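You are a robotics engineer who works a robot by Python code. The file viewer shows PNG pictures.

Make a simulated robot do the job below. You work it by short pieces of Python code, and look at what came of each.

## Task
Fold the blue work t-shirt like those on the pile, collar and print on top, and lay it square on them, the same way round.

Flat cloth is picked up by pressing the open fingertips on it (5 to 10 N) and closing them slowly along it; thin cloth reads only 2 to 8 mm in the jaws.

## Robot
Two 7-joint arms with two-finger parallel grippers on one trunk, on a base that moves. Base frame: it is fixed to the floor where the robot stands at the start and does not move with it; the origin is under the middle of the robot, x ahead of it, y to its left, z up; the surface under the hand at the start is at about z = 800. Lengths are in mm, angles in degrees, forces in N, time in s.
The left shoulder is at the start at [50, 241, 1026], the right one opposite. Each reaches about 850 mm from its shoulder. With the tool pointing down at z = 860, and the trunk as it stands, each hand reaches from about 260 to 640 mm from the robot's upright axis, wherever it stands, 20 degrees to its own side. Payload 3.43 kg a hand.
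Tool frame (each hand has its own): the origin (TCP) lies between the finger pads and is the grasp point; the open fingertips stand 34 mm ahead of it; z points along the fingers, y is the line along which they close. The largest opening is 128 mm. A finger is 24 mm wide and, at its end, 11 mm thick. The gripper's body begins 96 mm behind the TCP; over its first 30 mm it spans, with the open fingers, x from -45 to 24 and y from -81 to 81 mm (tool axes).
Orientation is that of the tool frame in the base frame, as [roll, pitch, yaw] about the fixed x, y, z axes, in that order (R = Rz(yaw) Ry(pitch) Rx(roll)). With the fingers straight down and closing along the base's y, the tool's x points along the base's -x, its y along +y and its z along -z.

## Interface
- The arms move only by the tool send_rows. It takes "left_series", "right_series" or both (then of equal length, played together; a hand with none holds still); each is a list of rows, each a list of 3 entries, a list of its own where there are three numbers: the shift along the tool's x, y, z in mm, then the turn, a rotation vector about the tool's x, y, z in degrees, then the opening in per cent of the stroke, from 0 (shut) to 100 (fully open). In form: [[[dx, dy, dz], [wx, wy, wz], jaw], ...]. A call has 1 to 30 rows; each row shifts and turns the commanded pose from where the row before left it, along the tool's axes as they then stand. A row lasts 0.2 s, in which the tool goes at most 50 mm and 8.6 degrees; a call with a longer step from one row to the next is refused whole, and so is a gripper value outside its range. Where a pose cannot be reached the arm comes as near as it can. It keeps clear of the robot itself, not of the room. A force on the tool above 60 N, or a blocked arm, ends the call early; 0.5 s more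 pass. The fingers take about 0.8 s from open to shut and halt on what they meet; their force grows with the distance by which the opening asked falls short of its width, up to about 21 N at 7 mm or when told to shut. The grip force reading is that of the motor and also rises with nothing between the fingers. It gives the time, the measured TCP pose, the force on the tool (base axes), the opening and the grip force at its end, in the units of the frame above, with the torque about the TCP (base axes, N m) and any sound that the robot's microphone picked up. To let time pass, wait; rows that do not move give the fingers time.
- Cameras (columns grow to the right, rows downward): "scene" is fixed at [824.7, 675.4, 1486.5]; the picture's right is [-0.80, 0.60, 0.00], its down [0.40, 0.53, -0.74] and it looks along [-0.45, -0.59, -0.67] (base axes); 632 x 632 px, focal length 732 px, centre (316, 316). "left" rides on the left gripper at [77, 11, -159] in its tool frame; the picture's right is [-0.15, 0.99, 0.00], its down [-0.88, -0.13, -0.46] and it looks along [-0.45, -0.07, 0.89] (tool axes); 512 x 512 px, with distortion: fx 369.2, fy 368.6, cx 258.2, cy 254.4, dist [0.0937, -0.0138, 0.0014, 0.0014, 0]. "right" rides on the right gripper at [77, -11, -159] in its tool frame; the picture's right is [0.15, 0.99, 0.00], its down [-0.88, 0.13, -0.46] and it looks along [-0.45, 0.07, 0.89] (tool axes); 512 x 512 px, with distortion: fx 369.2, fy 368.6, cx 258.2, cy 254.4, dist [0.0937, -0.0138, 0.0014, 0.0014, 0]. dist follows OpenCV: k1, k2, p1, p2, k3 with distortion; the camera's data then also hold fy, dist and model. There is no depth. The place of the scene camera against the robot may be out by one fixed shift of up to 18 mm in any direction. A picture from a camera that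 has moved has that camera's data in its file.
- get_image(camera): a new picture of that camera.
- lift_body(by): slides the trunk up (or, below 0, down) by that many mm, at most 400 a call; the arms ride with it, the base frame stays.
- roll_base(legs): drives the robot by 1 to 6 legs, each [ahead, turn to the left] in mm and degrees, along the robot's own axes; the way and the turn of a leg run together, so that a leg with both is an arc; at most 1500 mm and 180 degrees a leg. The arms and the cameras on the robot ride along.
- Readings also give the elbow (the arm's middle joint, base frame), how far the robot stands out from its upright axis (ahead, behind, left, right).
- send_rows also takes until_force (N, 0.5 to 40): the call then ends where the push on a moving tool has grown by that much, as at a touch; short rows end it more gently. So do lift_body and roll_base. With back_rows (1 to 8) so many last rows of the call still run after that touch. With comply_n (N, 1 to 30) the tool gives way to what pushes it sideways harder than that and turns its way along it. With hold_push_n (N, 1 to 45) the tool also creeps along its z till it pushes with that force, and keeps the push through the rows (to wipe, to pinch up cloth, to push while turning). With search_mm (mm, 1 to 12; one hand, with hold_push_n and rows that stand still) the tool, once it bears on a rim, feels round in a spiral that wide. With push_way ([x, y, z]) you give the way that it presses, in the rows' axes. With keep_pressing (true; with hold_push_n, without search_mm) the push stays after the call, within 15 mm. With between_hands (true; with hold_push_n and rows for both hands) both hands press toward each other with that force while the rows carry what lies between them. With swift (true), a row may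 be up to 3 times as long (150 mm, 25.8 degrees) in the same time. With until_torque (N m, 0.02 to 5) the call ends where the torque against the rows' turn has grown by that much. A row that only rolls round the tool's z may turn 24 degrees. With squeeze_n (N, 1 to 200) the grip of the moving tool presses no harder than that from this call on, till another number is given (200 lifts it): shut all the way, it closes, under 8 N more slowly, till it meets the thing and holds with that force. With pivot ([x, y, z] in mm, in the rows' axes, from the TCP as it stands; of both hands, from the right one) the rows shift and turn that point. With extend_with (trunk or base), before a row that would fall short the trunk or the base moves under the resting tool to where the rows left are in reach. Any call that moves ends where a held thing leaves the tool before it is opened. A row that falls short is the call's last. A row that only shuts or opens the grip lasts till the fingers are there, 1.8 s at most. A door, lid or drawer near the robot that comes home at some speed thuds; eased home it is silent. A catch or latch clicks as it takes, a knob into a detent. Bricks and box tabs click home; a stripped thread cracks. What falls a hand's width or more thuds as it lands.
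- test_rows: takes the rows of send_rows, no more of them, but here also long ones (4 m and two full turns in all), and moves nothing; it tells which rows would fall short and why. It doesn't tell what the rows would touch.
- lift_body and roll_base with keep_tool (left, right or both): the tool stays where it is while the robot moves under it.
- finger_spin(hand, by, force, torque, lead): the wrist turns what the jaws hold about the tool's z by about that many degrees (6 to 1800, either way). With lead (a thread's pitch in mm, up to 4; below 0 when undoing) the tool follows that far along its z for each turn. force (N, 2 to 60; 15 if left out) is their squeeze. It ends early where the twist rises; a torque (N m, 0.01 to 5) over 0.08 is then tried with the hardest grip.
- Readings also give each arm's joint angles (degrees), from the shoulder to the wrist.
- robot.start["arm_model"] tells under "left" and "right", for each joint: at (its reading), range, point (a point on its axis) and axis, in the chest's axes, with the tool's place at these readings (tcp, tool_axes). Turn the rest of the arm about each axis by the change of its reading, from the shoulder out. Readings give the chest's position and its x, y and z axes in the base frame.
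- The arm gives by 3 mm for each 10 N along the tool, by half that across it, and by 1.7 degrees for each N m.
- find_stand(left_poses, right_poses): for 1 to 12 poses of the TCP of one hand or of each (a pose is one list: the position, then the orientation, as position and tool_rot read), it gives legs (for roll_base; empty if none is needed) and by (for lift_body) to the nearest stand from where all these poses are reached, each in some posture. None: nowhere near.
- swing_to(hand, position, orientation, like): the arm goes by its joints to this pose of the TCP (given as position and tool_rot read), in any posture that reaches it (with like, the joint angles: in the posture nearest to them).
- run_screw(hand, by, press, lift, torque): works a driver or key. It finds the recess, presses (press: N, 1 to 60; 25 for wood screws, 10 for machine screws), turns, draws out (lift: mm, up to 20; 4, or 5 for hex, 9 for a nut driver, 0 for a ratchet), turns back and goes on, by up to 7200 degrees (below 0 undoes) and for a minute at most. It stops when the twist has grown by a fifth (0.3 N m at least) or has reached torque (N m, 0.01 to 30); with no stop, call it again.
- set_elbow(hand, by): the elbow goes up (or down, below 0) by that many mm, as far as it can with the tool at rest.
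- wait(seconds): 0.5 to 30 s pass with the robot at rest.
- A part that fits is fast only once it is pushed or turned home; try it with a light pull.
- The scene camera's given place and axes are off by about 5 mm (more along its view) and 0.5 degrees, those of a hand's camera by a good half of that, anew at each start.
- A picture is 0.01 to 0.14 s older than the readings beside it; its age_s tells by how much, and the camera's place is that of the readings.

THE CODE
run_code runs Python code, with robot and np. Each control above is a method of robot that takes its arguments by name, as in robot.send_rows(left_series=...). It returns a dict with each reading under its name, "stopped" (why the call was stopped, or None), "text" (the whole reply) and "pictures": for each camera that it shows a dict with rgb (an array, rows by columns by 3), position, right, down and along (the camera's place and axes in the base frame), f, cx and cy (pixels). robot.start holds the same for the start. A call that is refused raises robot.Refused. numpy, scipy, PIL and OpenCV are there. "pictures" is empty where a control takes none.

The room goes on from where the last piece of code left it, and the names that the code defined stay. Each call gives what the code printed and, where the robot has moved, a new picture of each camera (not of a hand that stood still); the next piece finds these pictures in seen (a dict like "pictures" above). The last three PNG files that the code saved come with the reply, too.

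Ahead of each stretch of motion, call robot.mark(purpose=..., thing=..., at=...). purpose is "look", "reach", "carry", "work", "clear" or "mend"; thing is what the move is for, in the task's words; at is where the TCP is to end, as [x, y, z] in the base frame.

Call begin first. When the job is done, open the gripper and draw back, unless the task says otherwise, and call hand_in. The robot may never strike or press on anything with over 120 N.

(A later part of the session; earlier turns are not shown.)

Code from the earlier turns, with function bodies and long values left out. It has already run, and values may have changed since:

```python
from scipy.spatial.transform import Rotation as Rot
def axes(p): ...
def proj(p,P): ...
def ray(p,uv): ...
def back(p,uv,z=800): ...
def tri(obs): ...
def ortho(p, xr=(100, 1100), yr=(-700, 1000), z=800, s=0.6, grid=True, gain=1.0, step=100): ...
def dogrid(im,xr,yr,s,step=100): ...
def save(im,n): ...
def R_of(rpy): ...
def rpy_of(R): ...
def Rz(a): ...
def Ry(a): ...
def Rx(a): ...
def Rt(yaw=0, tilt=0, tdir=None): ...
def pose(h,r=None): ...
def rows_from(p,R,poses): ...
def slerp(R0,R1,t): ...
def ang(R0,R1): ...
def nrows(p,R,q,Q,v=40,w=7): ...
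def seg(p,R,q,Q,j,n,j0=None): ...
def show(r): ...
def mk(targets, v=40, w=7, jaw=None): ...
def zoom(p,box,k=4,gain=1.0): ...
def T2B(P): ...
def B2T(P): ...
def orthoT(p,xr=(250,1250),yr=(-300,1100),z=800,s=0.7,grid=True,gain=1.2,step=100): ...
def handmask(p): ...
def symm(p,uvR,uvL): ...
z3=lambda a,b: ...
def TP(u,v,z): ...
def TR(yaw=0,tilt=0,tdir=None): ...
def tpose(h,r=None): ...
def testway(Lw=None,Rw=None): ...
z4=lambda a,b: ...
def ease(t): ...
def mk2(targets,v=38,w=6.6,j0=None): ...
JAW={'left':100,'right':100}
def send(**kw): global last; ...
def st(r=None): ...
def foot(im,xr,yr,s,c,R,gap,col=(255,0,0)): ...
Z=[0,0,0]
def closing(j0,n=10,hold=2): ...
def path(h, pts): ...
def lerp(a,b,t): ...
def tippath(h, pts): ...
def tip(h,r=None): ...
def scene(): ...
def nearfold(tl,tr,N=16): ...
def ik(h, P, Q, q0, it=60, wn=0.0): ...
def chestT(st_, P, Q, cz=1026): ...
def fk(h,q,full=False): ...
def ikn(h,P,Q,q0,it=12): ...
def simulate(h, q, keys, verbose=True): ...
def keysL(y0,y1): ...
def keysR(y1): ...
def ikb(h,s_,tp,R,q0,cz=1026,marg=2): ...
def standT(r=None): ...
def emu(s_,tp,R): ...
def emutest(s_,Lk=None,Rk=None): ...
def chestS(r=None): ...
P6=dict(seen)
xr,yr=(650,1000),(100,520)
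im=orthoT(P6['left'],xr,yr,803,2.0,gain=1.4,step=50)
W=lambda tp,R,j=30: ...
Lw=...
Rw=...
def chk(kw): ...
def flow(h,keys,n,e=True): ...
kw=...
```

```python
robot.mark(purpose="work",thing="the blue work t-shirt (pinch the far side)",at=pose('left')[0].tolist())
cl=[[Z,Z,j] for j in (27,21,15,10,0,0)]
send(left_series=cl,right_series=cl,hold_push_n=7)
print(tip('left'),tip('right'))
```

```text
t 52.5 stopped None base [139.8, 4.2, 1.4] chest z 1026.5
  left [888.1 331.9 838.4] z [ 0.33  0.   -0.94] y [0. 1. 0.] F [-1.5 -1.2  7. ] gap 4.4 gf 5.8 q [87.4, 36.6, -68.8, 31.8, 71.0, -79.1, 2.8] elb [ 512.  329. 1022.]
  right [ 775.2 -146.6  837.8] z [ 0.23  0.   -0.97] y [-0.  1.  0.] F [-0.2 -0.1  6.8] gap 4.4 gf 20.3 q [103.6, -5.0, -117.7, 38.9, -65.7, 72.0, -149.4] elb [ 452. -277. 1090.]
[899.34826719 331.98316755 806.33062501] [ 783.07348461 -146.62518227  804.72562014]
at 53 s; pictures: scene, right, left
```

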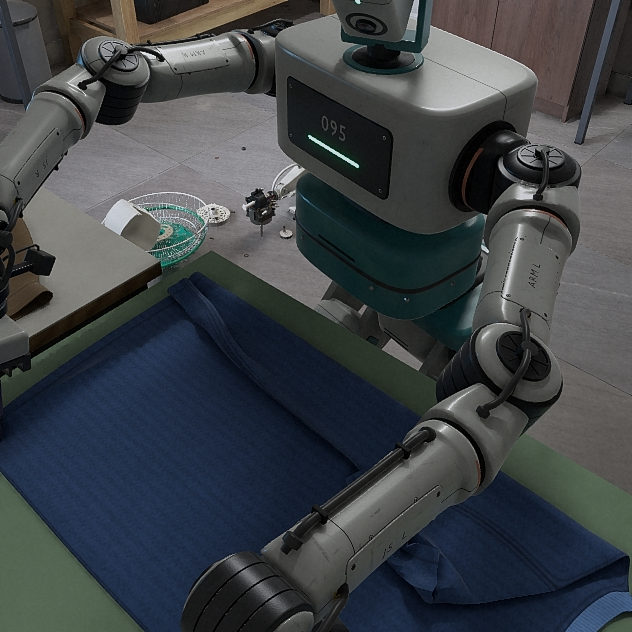

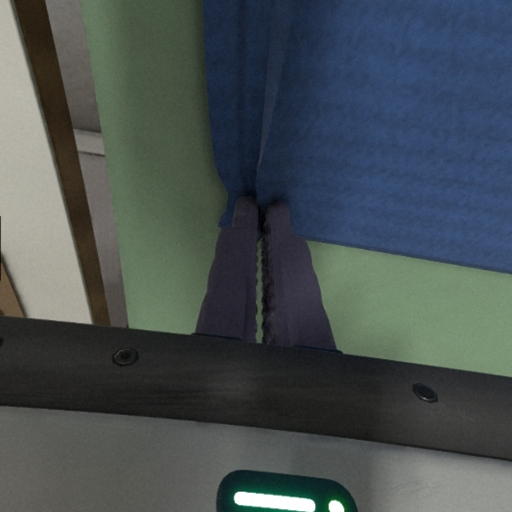

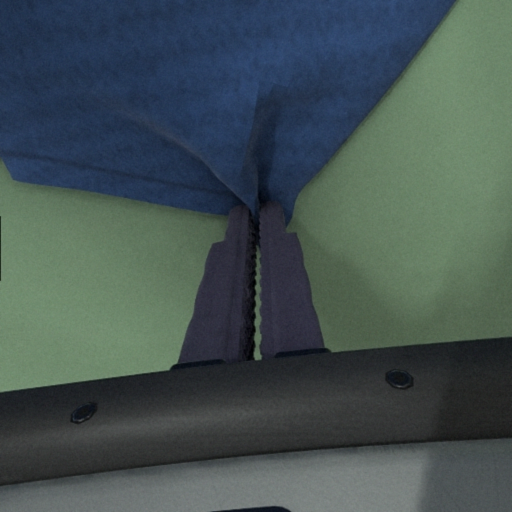

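```python
P7=dict(seen)
save(orthoT(P7['scene'],(300,900),(-300,560),803,1.2,gain=1.9,step=50),'a.png')
print(B2T(back(P7['scene'],[[195,273],[300,338],[410,404],[520,474],[629,557],[0,472],[160,630],[214,251],[520,432]],803)).round(0).tolist())
print(B2T(back(P7['right'],[[300,240],[511,272]],803)).round(0).tolist())
```

```text
[[417.0, -205.0, 803.0], [417.0, 8.0, 803.0], [414.0, 190.0, 803.0], [417.0, 344.0, 803.0], [434.0, 480.0, 803.0], [804.0, -98.0, 803.0], [801.0, 179.0, 803.0], [361.0, -224.0, 803.0], [363.0, 314.0, 803.0]]
[[794.0, -119.0, 803.0], [797.0, 8.0, 803.0]]
at 53 s; pictures: a.png
```

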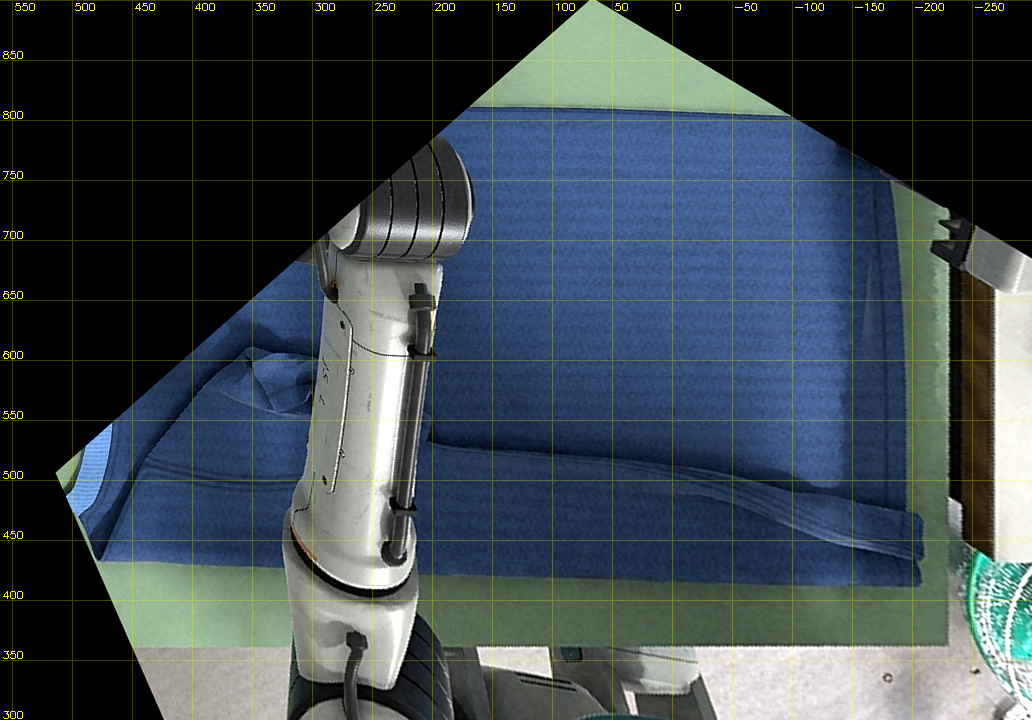

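```python
def corner2tip(u,z,tilt): 
    t=np.radians(tilt); return u+12*np.cos(t), z+12*np.sin(t)
Lp=[];Rp=[];N=20
for i in range(1,N+1):
    t=ease(i/N); ph=np.pi*t
    tl=19+(9-19)*t; tr=13+(42-13)*t
    rl=185-12*min(1,t*2); rr=83-12*min(1,t*2)
    ul,zl=corner2tip(703+rl*np.cos(ph),805+0.93*rl*np.sin(ph)+22*t**2,tl)
    ur,zr=corner2tip(689+rr*np.cos(ph),805+1.0*rr*np.sin(ph)+10*t**2,tr)
    Lp.append((ul,332+6*t,zl,TR(0,tl),0)); Rp.append((ur,-146.6-2*t,zr,TR(0,tr),0))
kw=dict(left_series=tippath('left',Lp),right_series=tippath('right',Rp))
if chk(kw):
    robot.mark(purpose="work",thing="the blue work t-shirt (fold the far side in)",at=(TP(*Lp[-1][:3])-34*Lp[-1][3][:,2]).tolist())
    send(**kw); print(tip('left'),tip('right'))
    save(orthoT(scene(),(300,900),(-300,560),806,1.2,gain=1.9,step=50),'a.png')
```

```text
left_series 20 max step 33.7 0.7
right_series 20 max step 15.4 1.8
every row is in reach
t 57.0 stopped None base [139.8, 4.2, 1.4] chest z 1026.0
  left [537.2 338.  859.2] z [ 0.15 -0.   -0.99] y [-0.  1. -0.] F [-0.6 -0.4  1.1] gap 4.3 gf 6.2 q [85.6, 96.5, -71.9, 126.1, 93.1, -94.1, 39.7] elb [ 264.  512. 1033.]
  right [ 605.2 -147.7  844.4] z [ 0.66  0.   -0.75] y [0. 1. 0.] F [-1.  -0.4  3.1] gap 4.2 gf 20.9 q [130.4, 13.2, -130.3, 123.1, -119.1, 51.9, -67.4] elb [ 376. -367. 1214.]
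[542.32522787 337.94890765 825.58233425] [ 627.62127181 -147.72686983  818.85705837]
at 57 s; pictures: scene, right, left, a.png
```

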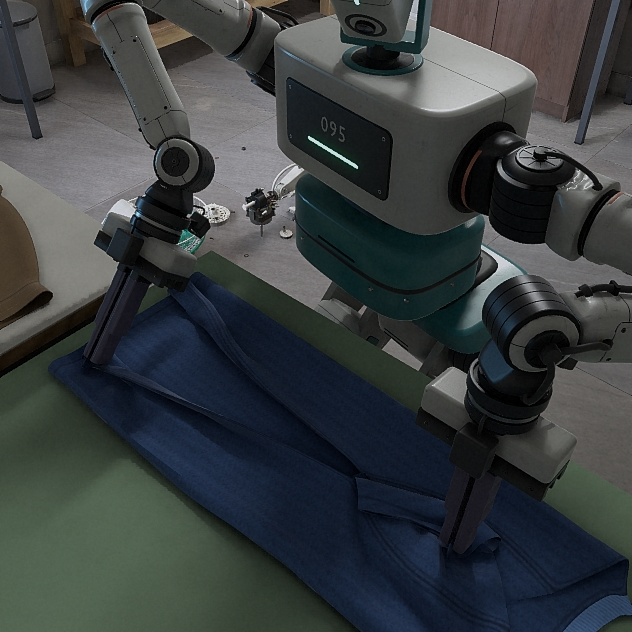

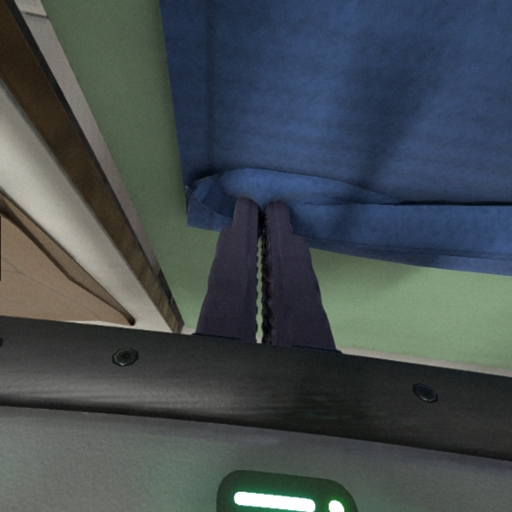

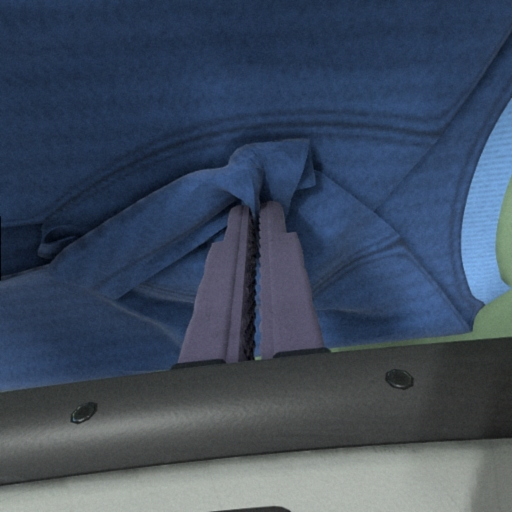

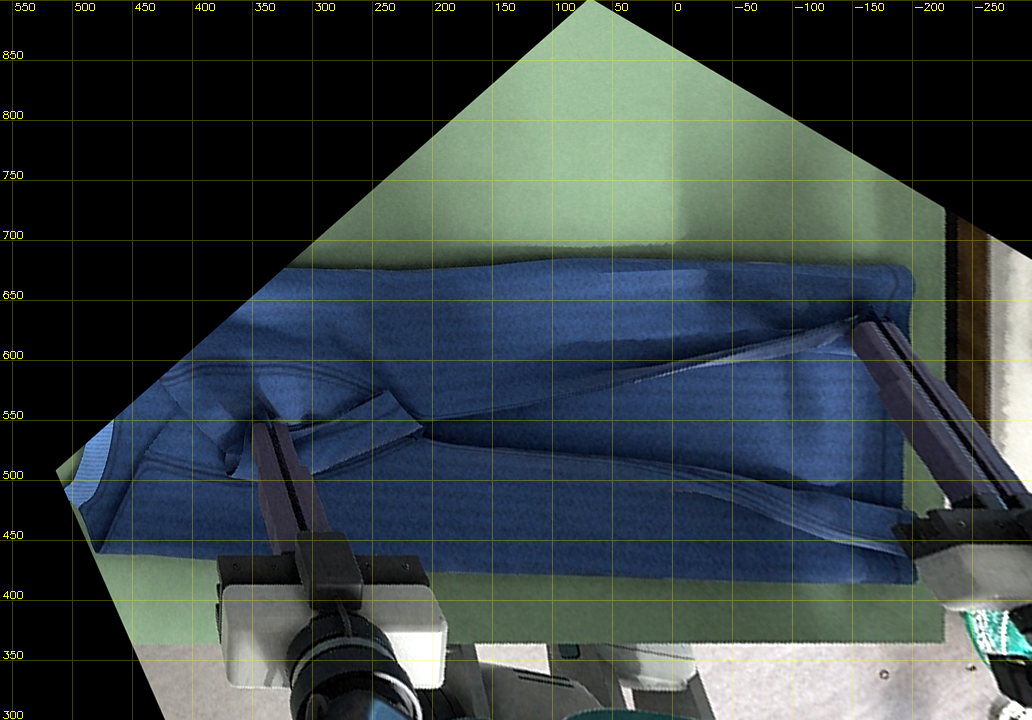

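```python
def Lk(u,h,t,d): 
    a,b=corner2tip(u+27,803+h,t); return ((a,338,b),TR(0,t),0,d)
def Rk(u,h,t,d): 
    a,b=corner2tip(u+20,803+h,t); return ((a,-148,b),TR(0,t),0,d)
kw=dict(left_series=flow('left',[Lk(585,100,12,3),Lk(665,168,16,3),Lk(722,126,19,2.5),Lk(695,132,20,1.5),Lk(635,78,23,2.5),Lk(569,26,26,3)],26),
        right_series=flow('right',[Rk(635,46,42,3),Rk(668,76,42,3),Rk(694,58,42,2.5),Rk(677,63,42,1.5),Rk(646,38,44,2.5),Rk(617,13,46,3)],26))
if chk(kw):
    robot.mark(purpose="mend",thing="the blue work t-shirt (far fold too narrow)",at=TP(592,338,865).tolist())
    send(**kw); print(tip('left'),tip('right'))
    save(orthoT(scene(),(300,900),(-300,560),806,1.2,gain=1.9,step=50),'a.png')
```

```text
left_series 26 max step 26.7 1.0
right_series 26 max step 12.4 0.6
every row is in reach
t 62.9 stopped None base [139.8, 4.2, 1.4] chest z 1025.7
  left [591.8 337.7 865.4] z [ 0.44  0.   -0.9 ] y [0. 1. 0.] F [-0.7  0.5 -0.2] gap 4.3 gf 5.9 q [82.6, 99.5, -72.1, 129.5, 80.8, -77.5, 40.8] elb [ 248.  513. 1036.]
  right [ 620.6 -148.8  847.8] z [ 0.72  0.   -0.69] y [-0.  1.  0.] F [ 1.2 -0.8  3.2] gap 4.2 gf 21.0 q [126.8, 14.8, -129.0, 123.0, -127.1, 56.1, -64.9] elb [ 385. -377. 1197.]
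[606.79760352 337.76988209 834.86724844] [ 645.07506499 -148.66511024  824.22448147]
at 63 s; pictures: scene, right, left, a.png
```

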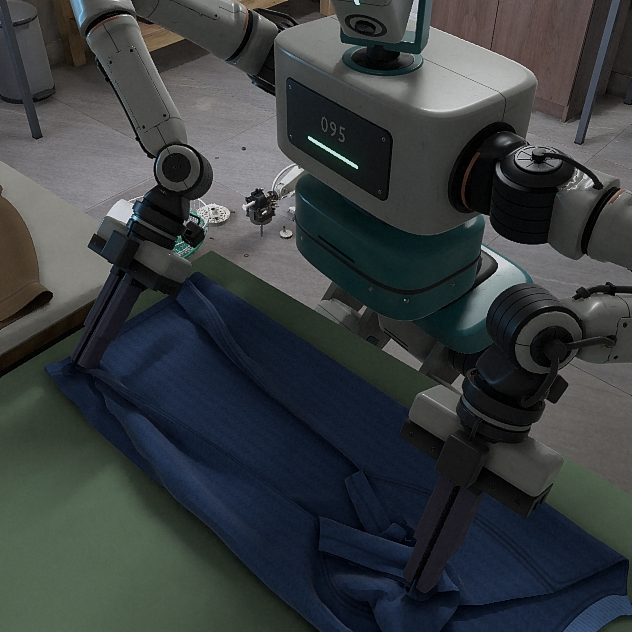

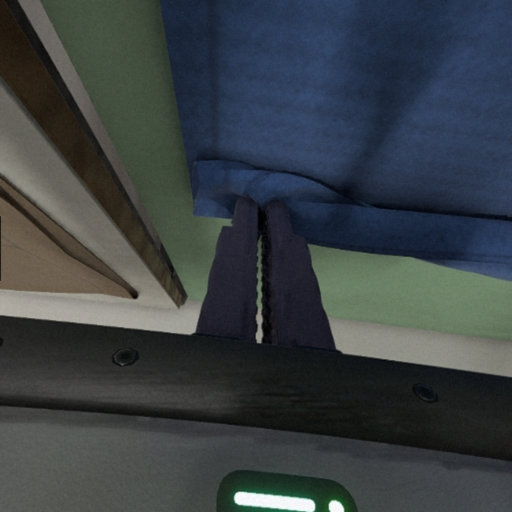

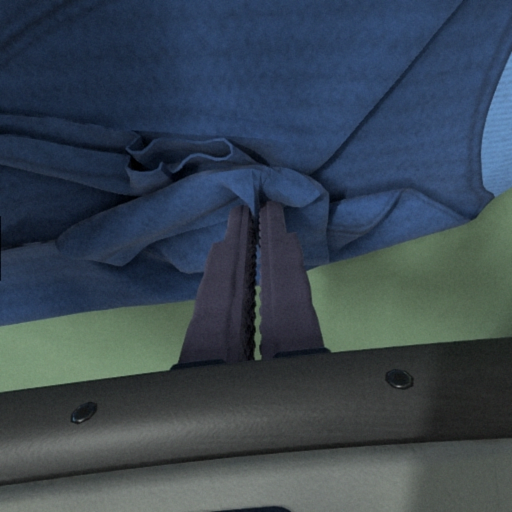

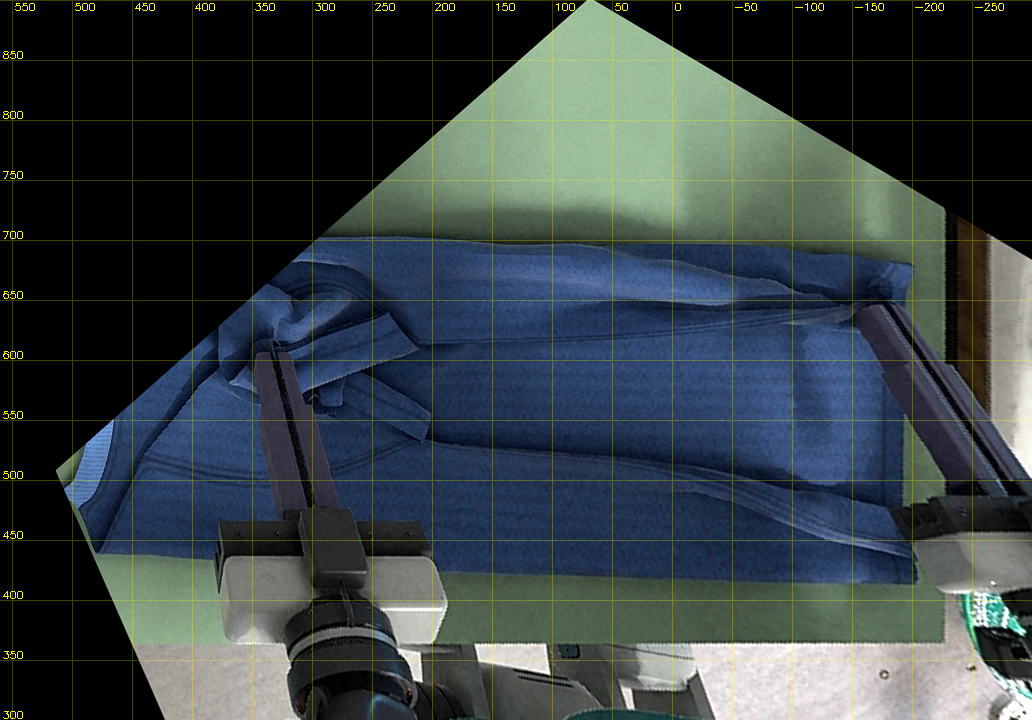

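```python
P8=dict(seen)
save(zoom(P8['scene'],(200,400,632,632),2.5,2.2),'a.png')
save(zoom(P8['scene'],(20,260,340,560),3,2.2),'b.png')
save(orthoT(P8['left'],(480,800),(150,560),808,2.2,gain=1.7,step=50),'c.png')
```

```text
at 63 s; pictures: a.png, b.png, c.png
```

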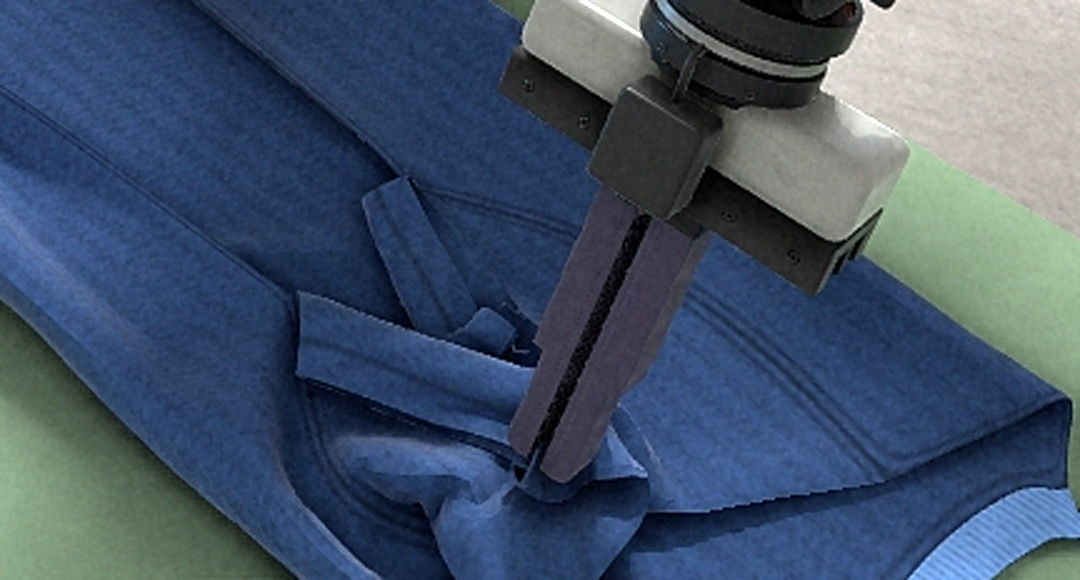

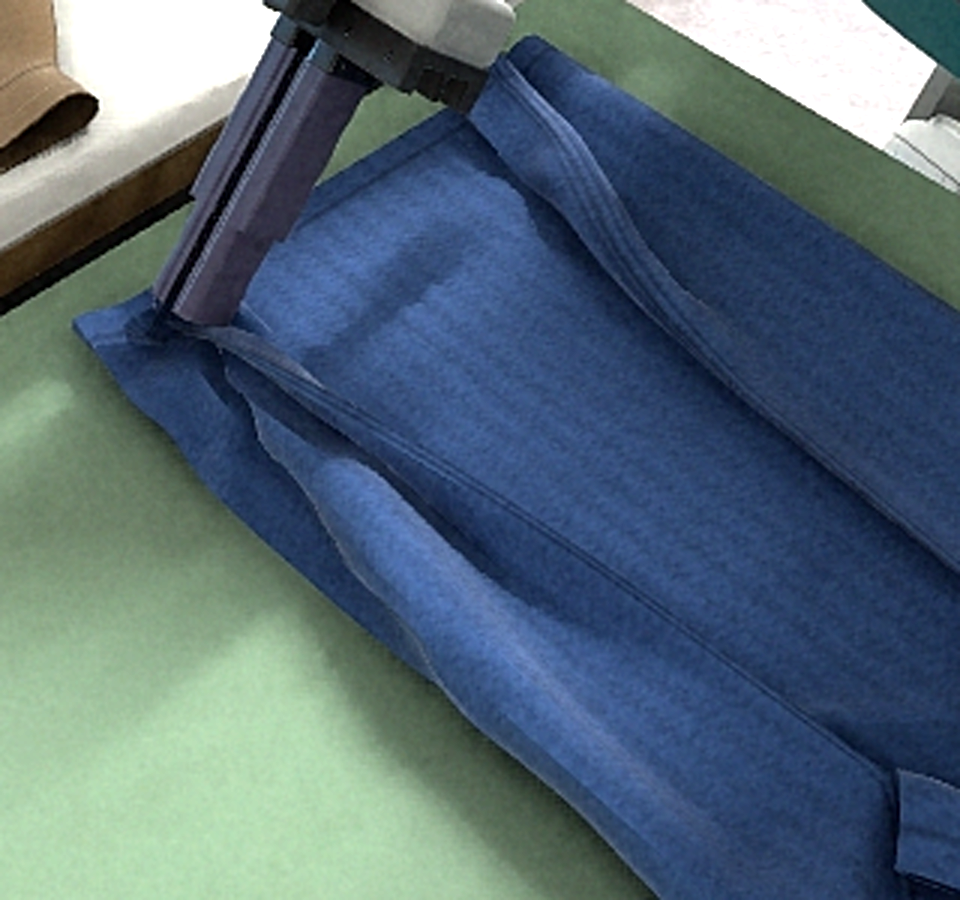

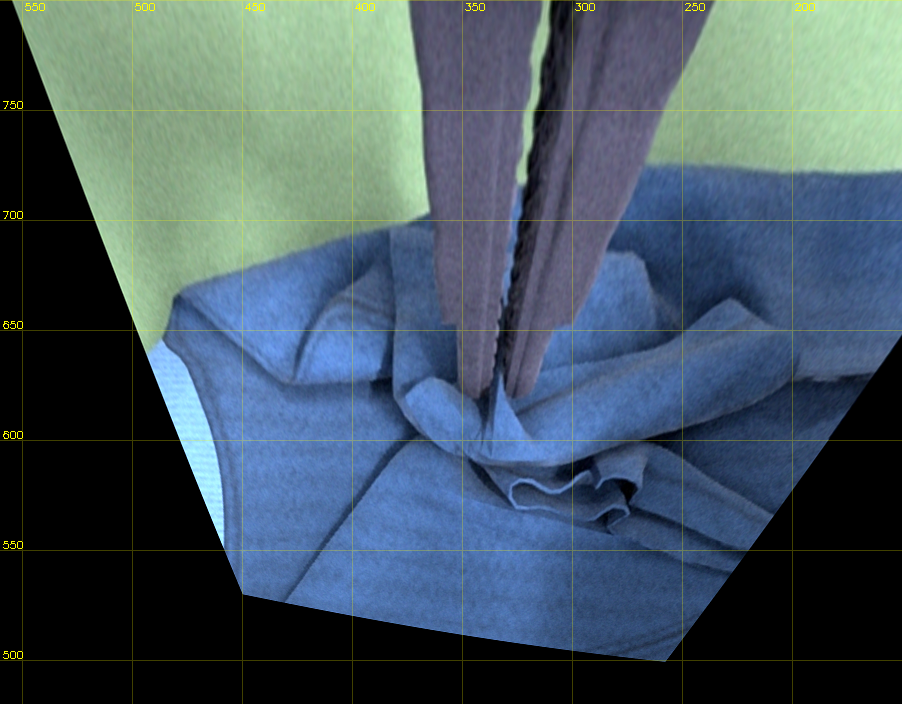

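```python
def CK(u,v,h,t,d,j=0):
    a,b=corner2tip(u,803+h,t); return ((a,v,b),TR(0,t),j,d)
kw=dict(left_series=flow('left',[CK(650,335,95,24,2),CK(735,333,135,22,2.5),CK(820,331,100,21,2.5),CK(886,330,36,21,2.5)],16),
        right_series=flow('right',[CK(665,-144,45,40,2),CK(705,-140,62,32,2.5),CK(745,-137,45,24,2.5),CK(773,-135,20,17,2.5)],16))
if chk(kw):
    robot.mark(purpose="mend",thing="the blue work t-shirt (open the far flap again)",at=TP(885,330,875).tolist())
    send(**kw); print(tip('left'),tip('right'))
    save(orthoT(scene(),(300,900),(-300,560),803,1.2,gain=1.9,step=50),'a.png')
```

```text
left_series 16 max step 28.3 0.6
right_series 16 max step 14.7 2.4
every row is in reach
t 67.0 stopped None base [139.8, 4.2, 1.4] chest z 1025.3
  left [884.6 329.4 874. ] z [ 0.36 -0.   -0.93] y [ 0.  1. -0.] F [-1.3  0.1  1.1] gap 4.2 gf 6.1 q [89.8, 39.5, -68.3, 38.4, 70.4, -82.1, 6.2] elb [ 506.  343. 1032.]
  right [ 773.9 -134.8  859.3] z [ 0.29  0.   -0.96] y [-0.  1.  0.] F [-0.  -0.1  0.8] gap 4.2 gf 21.2 q [107.2, -2.8, -116.1, 46.6, -68.9, 69.6, -143.6] elb [ 447. -288. 1108.]
[896.82345357 329.29455466 842.27962813] [ 783.83826399 -134.69518007  826.78568782]
at 67 s; pictures: scene, right, left, a.png
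```

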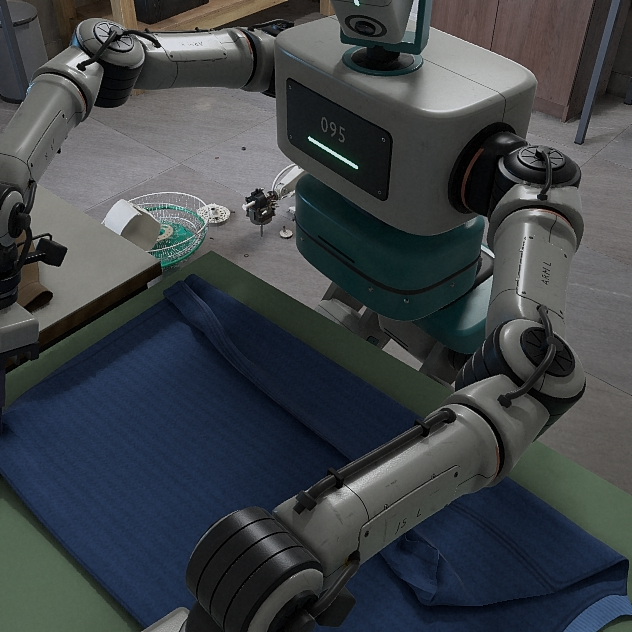

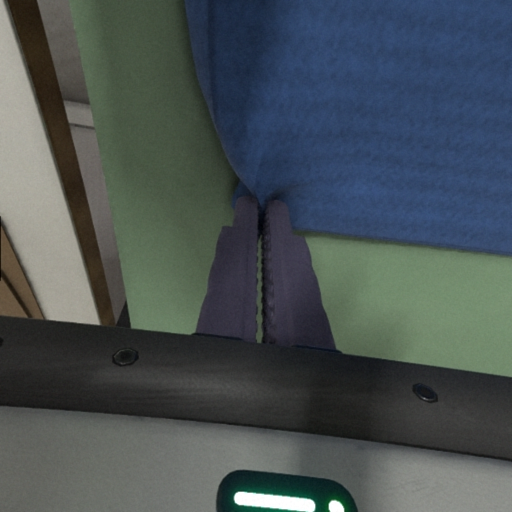

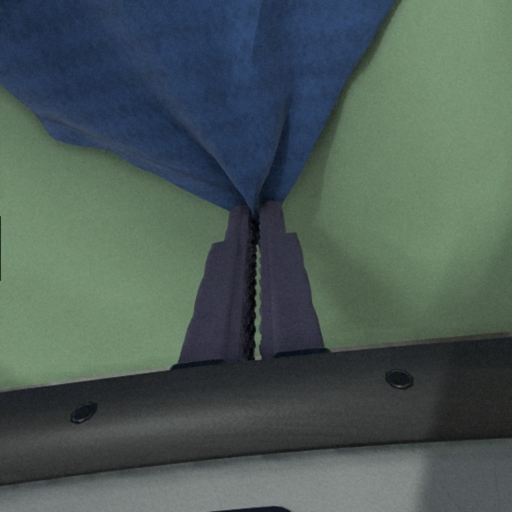

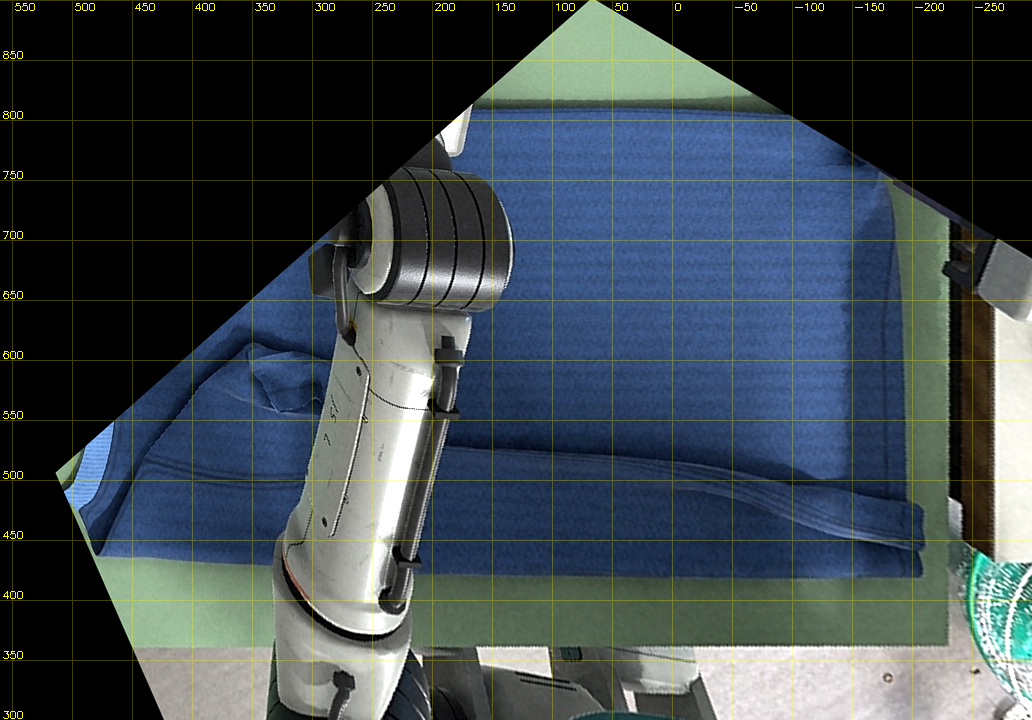

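```python
kw=dict(left_series=flow('left',[CK(812,331,92,21,2.5),CK(735,334,120,21,2.2),CK(660,338,88,21,2.2),CK(595,340,46,21,2.5)],18),
        right_series=flow('right',[CK(742,-135,46,24,2.5),CK(706,-137,55,31,2.2),CK(672,-139,40,38,2.2),CK(645,-141,24,44,2.5)],18))
if chk(kw):
    robot.mark(purpose="work",thing="the blue work t-shirt (fold the far side in)",at=TP(594,340,885).tolist())
    send(**kw); print(tip('left'),tip('right'))
    save(orthoT(scene(),(300,900),(-300,560),806,1.2,gain=1.9,step=50),'a.png')
    save(orthoT(robot.get_image(camera='left')['pictures']['left'],(480,800),(150,560),808,2.2,gain=1.7,step=50),'c.png')
```

```text
left_series 18 max step 25.0 0.0
right_series 18 max step 12.8 2.1
every row is in reach
t 71.2 stopped None base [139.8, 4.2, 1.4] chest z 1026.1
  left [594.6 340.5 886.6] z [ 0.36  0.   -0.93] y [0. 1. 0.] F [ 0.1 -0.1  0.6] gap 4.3 gf 6.0 q [80.8, 94.6, -64.5, 123.5, 86.5, -87.0, 38.5] elb [ 274.  511. 1036.]
  right [ 630.3 -141.3  860.2] z [ 0.69 -0.01 -0.72] y [ 0.    1.   -0.01] F [ 0.5 -0.8  3. ] gap 4.2 gf 21.1 q [128.3, 13.5, -127.5, 118.9, -119.2, 54.2, -70.8] elb [ 382. -369. 1206.]
[606.71730496 340.57986296 854.81612064] [ 653.93996874 -141.58666415  835.7430428 ]
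at 72 s; pictures: scene, right, left, a.png, c.png
```

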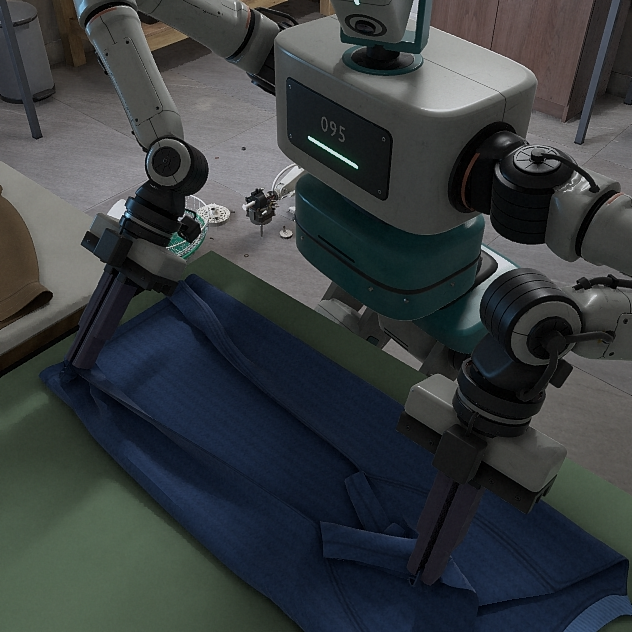

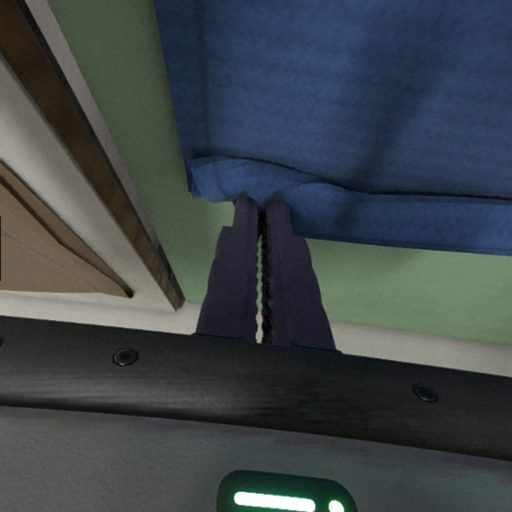

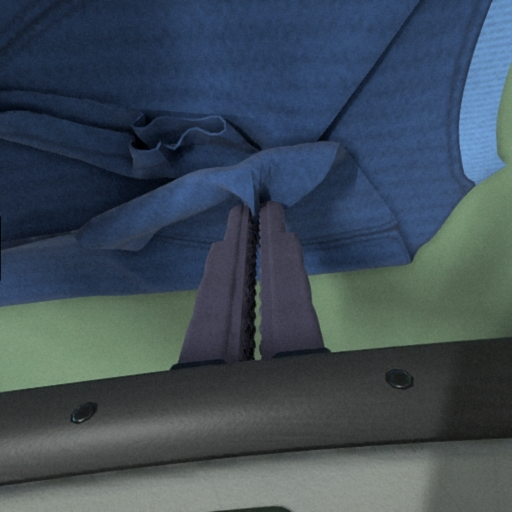

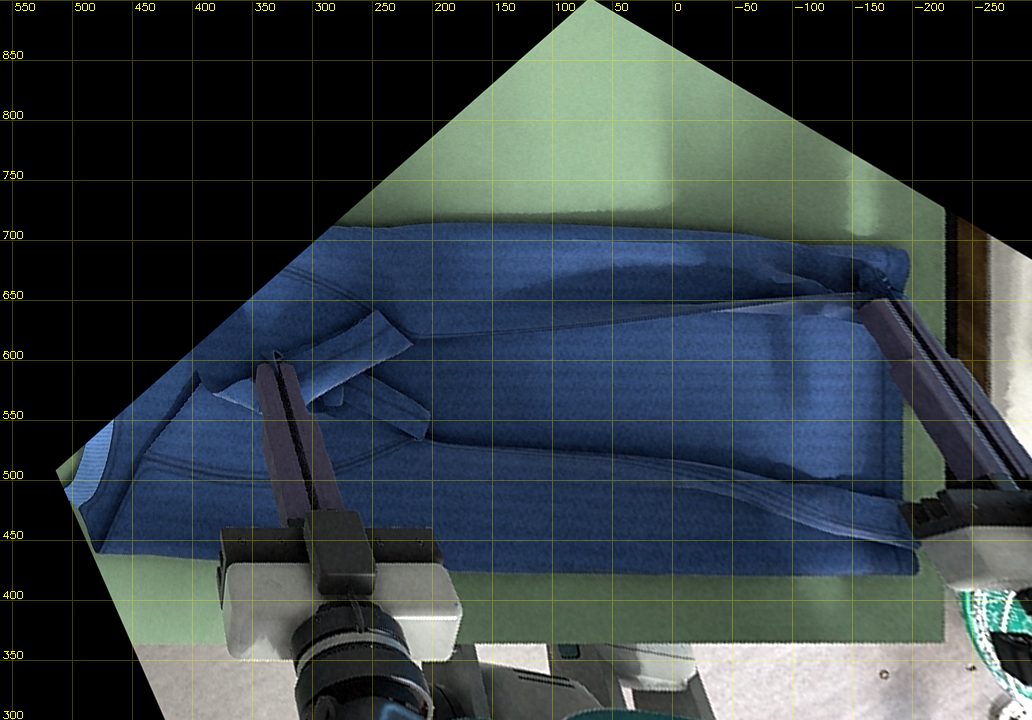

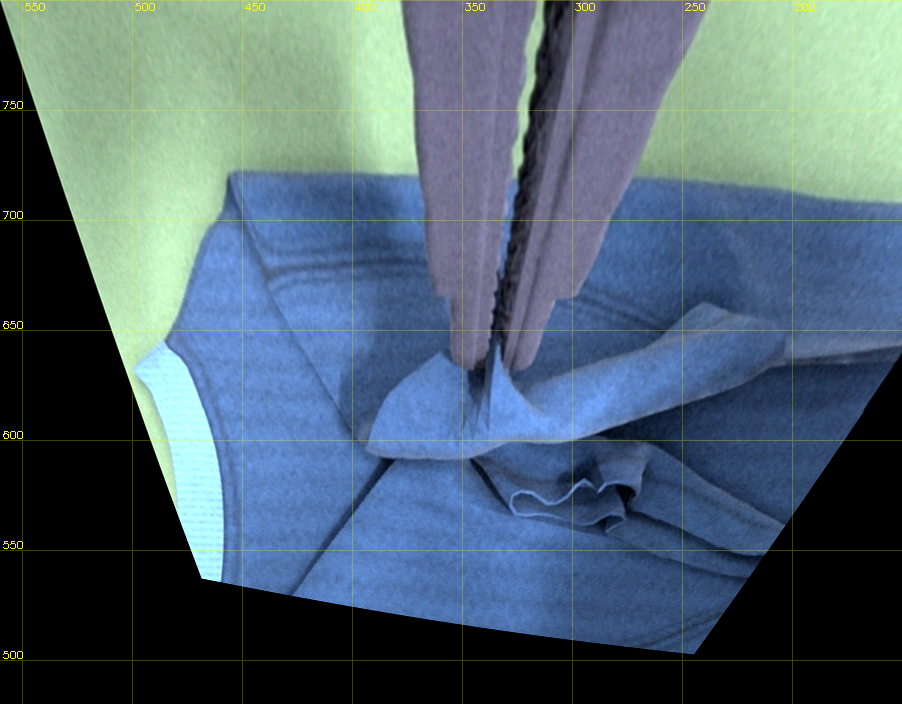

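```python
kw=dict(left_series=flow('left',[CK(556,340,20,23,1)],5),right_series=flow('right',[CK(634,-143,12,46,1)],5))
send(**kw)
robot.mark(purpose="clear",thing="the blue work t-shirt (far side)",at=TP(540,335,925).tolist())
send(left_series=[[Z,Z,28]]*2,right_series=[[Z,Z,28]]*2)
kw=dict(left_series=flow('left',[((552,340,845),TR(0,20),28,1),((545,320,900),TR(0,10),30,2)],5),right_series=flow('right',[((622,-143,842),TR(0,42),28,1),((570,-145,895),TR(0,22),30,2.5)],5))
if chk(kw):
    send(**kw)
    save(orthoT(scene(),(300,900),(-300,560),806,1.2,gain=1.9,step=50),'a.png')
```

```text
t 73.2 stopped None base [139.8, 4.2, 1.4] chest z 1026.5
  left [553.8 339.7 858.8] z [ 0.39  0.   -0.92] y [-0.  1.  0.] F [-0.3 -0.6  0.8] gap 4.3 gf 6.5 q [82.1, 104.9, -71.9, 134.2, 84.0, -78.4, 40.4] elb [ 219.  514. 1041.]
  right [ 618.1 -142.1  847.3] z [ 0.72 -0.   -0.69] y [ 0.  1. -0.] F [ 0.5 -0.8  3.3] gap 4.1 gf 20.9 q [126.4, 13.4, -128.3, 122.8, -126.7, 57.4, -63.9] elb [ 388. -369. 1198.]
t 78.6 stopped None base [139.8, 4.2, 1.4] chest z 1026.5
  left [553.8 339.7 859. ] z [ 0.39  0.   -0.92] y [-0.  1.  0.] F [-0.5 -0.2  0.8] gap 36.3 gf 0.1 q [82.2, 104.9, -71.9, 134.2, 84.0, -78.4, 40.4] elb [ 219.  514. 1041.]
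  right [ 617.3 -142.6  846.4] z [ 0.72 -0.   -0.69] y [ 0.  1. -0.] F [-0.   0.5  1.8] gap 36.1 gf 0.1 q [126.3, 13.5, -128.4, 123.0, -126.9, 57.5, -63.7] elb [ 388. -370. 1197.]
left_series 5 max step 21.6 3.7
right_series 5 max step 25.0 6.9
every row is in reach
t 80.5 stopped None base [139.8, 4.2, 1.4] chest z 1026.7
  left [538.9 321.  933.6] z [ 0.18 -0.   -0.98] y [0. 1. 0.] F [-0.8  1.3 -1.1] gap 39.3 gf 0.1 q [87.1, 89.5, -57.5, 123.2, 99.6, -107.3, 44.0] elb [ 299.  506. 1036.]
  right [ 557.8 -145.7  926.7] z [ 0.38  0.   -0.93] y [-0.  1.  0.] F [ 0.8 -0.4  1.2] gap 39.0 gf 0.1 q [137.5, 21.2, -117.2, 114.5, -73.3, 61.6, -105.2] elb [ 336. -400. 1238.]
at 81 s; pictures: scene, right, left, a.png
```

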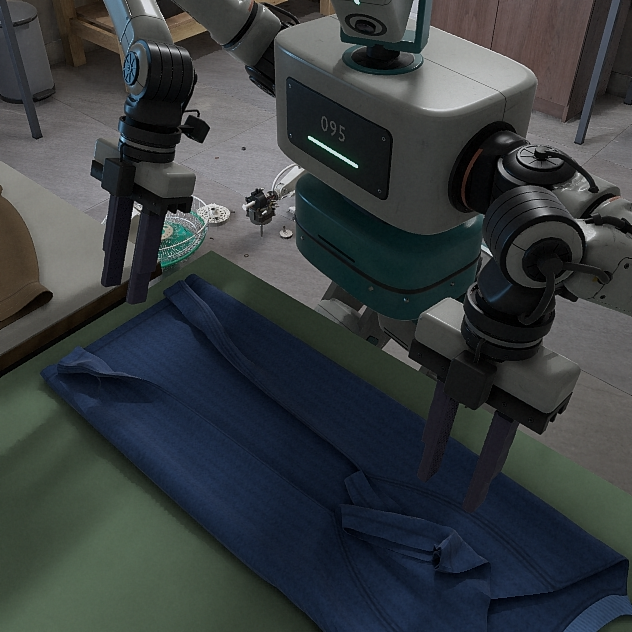

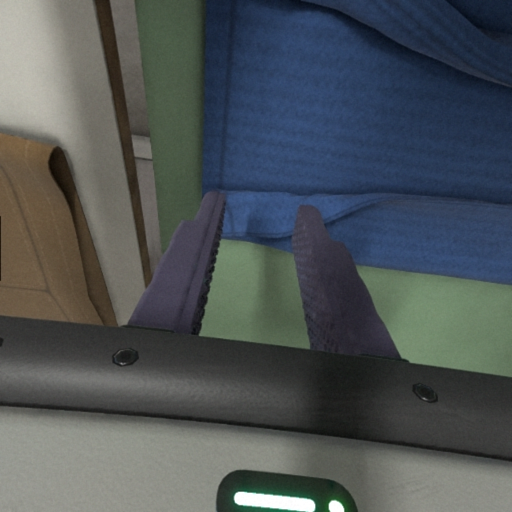

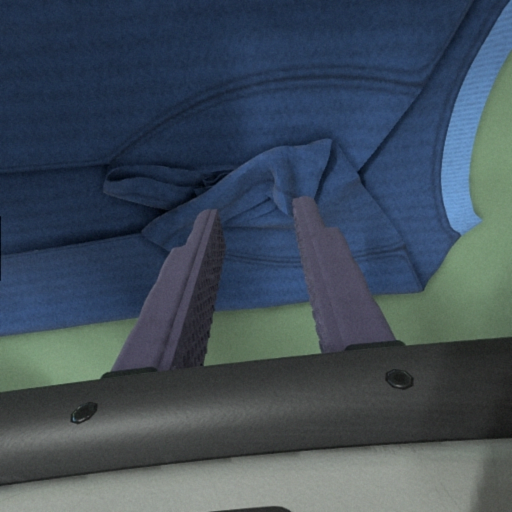

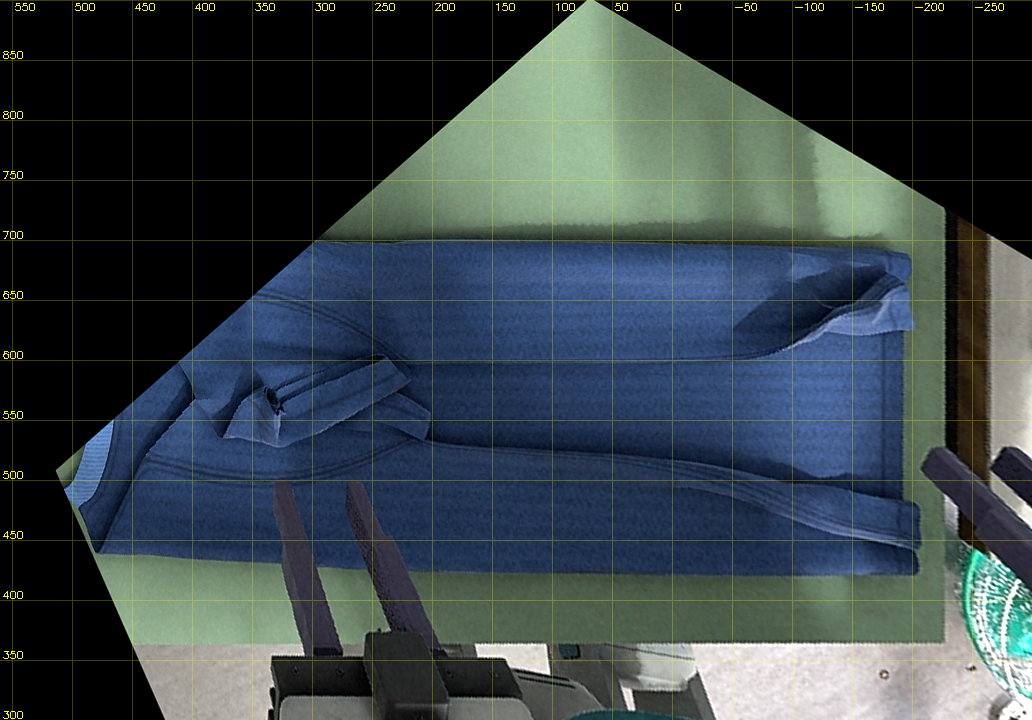

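```python
P9=dict(seen)
save(orthoT(P9['left'],(400,760),(100,560),806,2.0,gain=1.7,step=50),'a.png')
save(orthoT(P9['right'],(400,760),(-260,60),808,2.2,gain=1.6,step=50),'b.png')
def W(tp,R,j=30,dz=0): return (TP(tp[0],tp[1],tp[2]-dz)-34*R[:,2],R,j)
for dz,tl in ((0,45),(150,15),(150,25)):
  for ve in (170,220,270):
    Lw=[W((672,-160,880),TR(0)),W((672,-160,806),TR(0)),W((672,-140,1160),TR(0,tl),dz=dz),W((672,ve-300,1090),TR(0,tl*0.7),dz=dz),W((672,ve-150,960),TR(0,tl*0.3),dz=dz),W((672,ve,835),TR(0),dz=dz)]
    Rw=[W((427,-160,880),TR(0)),W((427,-160,806),TR(0)),W((427,-140,1160),TR(0,tl),dz=dz),W((427,ve-300,1090),TR(0,tl*0.7),dz=dz),W((427,ve-150,960),TR(0,tl*0.3),dz=dz),W((427,ve,835),TR(0),dz=dz)]
    print(dz,tl,ve,testway(Lw,Rw)[:420])
```

```text
0 45 170 right hand would fall short: row 5, 6 (row 5: the arm would meet the robot's body; short by 129.0 mm and 12.0 degrees; no clear posture reaches the last pose from here; it does with the tool turned by [29.0, 6.0, 0.0] degrees about the base axes; with extend_with the robot looks for a place from which the rows are in reach)
0 45 220 right hand would fall short: row 4, 5, 6 (row 4: the arm would meet the robot's body; short by 49.0 mm and 8.0 degrees; no clear posture reaches the last pose from here; with extend_with the robot looks for a place from which the rows are in reach)
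0 45 270 right hand would fall short: row 4, 5, 6 (row 4: the arm would meet the robot's body; short by 100.0 mm and 11.0 degrees; no clear posture reaches the last pose from here; with extend_with the robot looks for a place from which the rows are in reach)
150 15 170 right hand would fall short: row 6 (row 6: the arm would meet the robot's body; short by 110.0 mm and 2.0 degrees; no clear posture reaches the last pose from here; it does with the tool turned by [29.0, 6.0, 0.0] degrees about the base axes; with extend_with the robot looks for a place from which the rows are in reach)
150 15 220 right hand would fall short: row 6 (row 6: the arm would meet the robot's body; short by 171.0 mm and 4.0 degrees; no clear posture reaches the last pose from here; with extend_with the robot looks for a place from which the rows are in reach)
150 15 270 right hand would fall short: row 5, 6 (row 5: the arm would meet the robot's body; short by 54.0 mm and 2.0 degrees; no clear posture reaches the last pose from here; with extend_with the robot looks for a place from which the rows are in reach)
150 25 170 right hand would fall short: row 4, 5, 6 (row 4: the arm would meet the robot's body; short by 13.0 mm and 1.0 degrees; no clear posture reaches the last pose from here; it does with the tool turned by [29.0, 6.0, 0.0] degrees about the base axes; with extend_with the robot looks for a place from which the rows are in reach)
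150 25 220 right hand would fall short: row 4, 5, 6 (row 4: the arm would meet the robot's body; short by 33.0 mm and 3.0 degrees; no clear posture reaches the last pose from here; with extend_with the robot looks for a place from which the rows are in reach)
150 25 270 right hand would fall short: row 4, 5, 6 (row 4: the arm would meet the robot's body; short by 59.0 mm and 3.0 degrees; no clear posture reaches the last pose from here; with extend_with the robot looks for a place from which the rows are in reach)
at 81 s; pictures: scene, a.png, b.png
```

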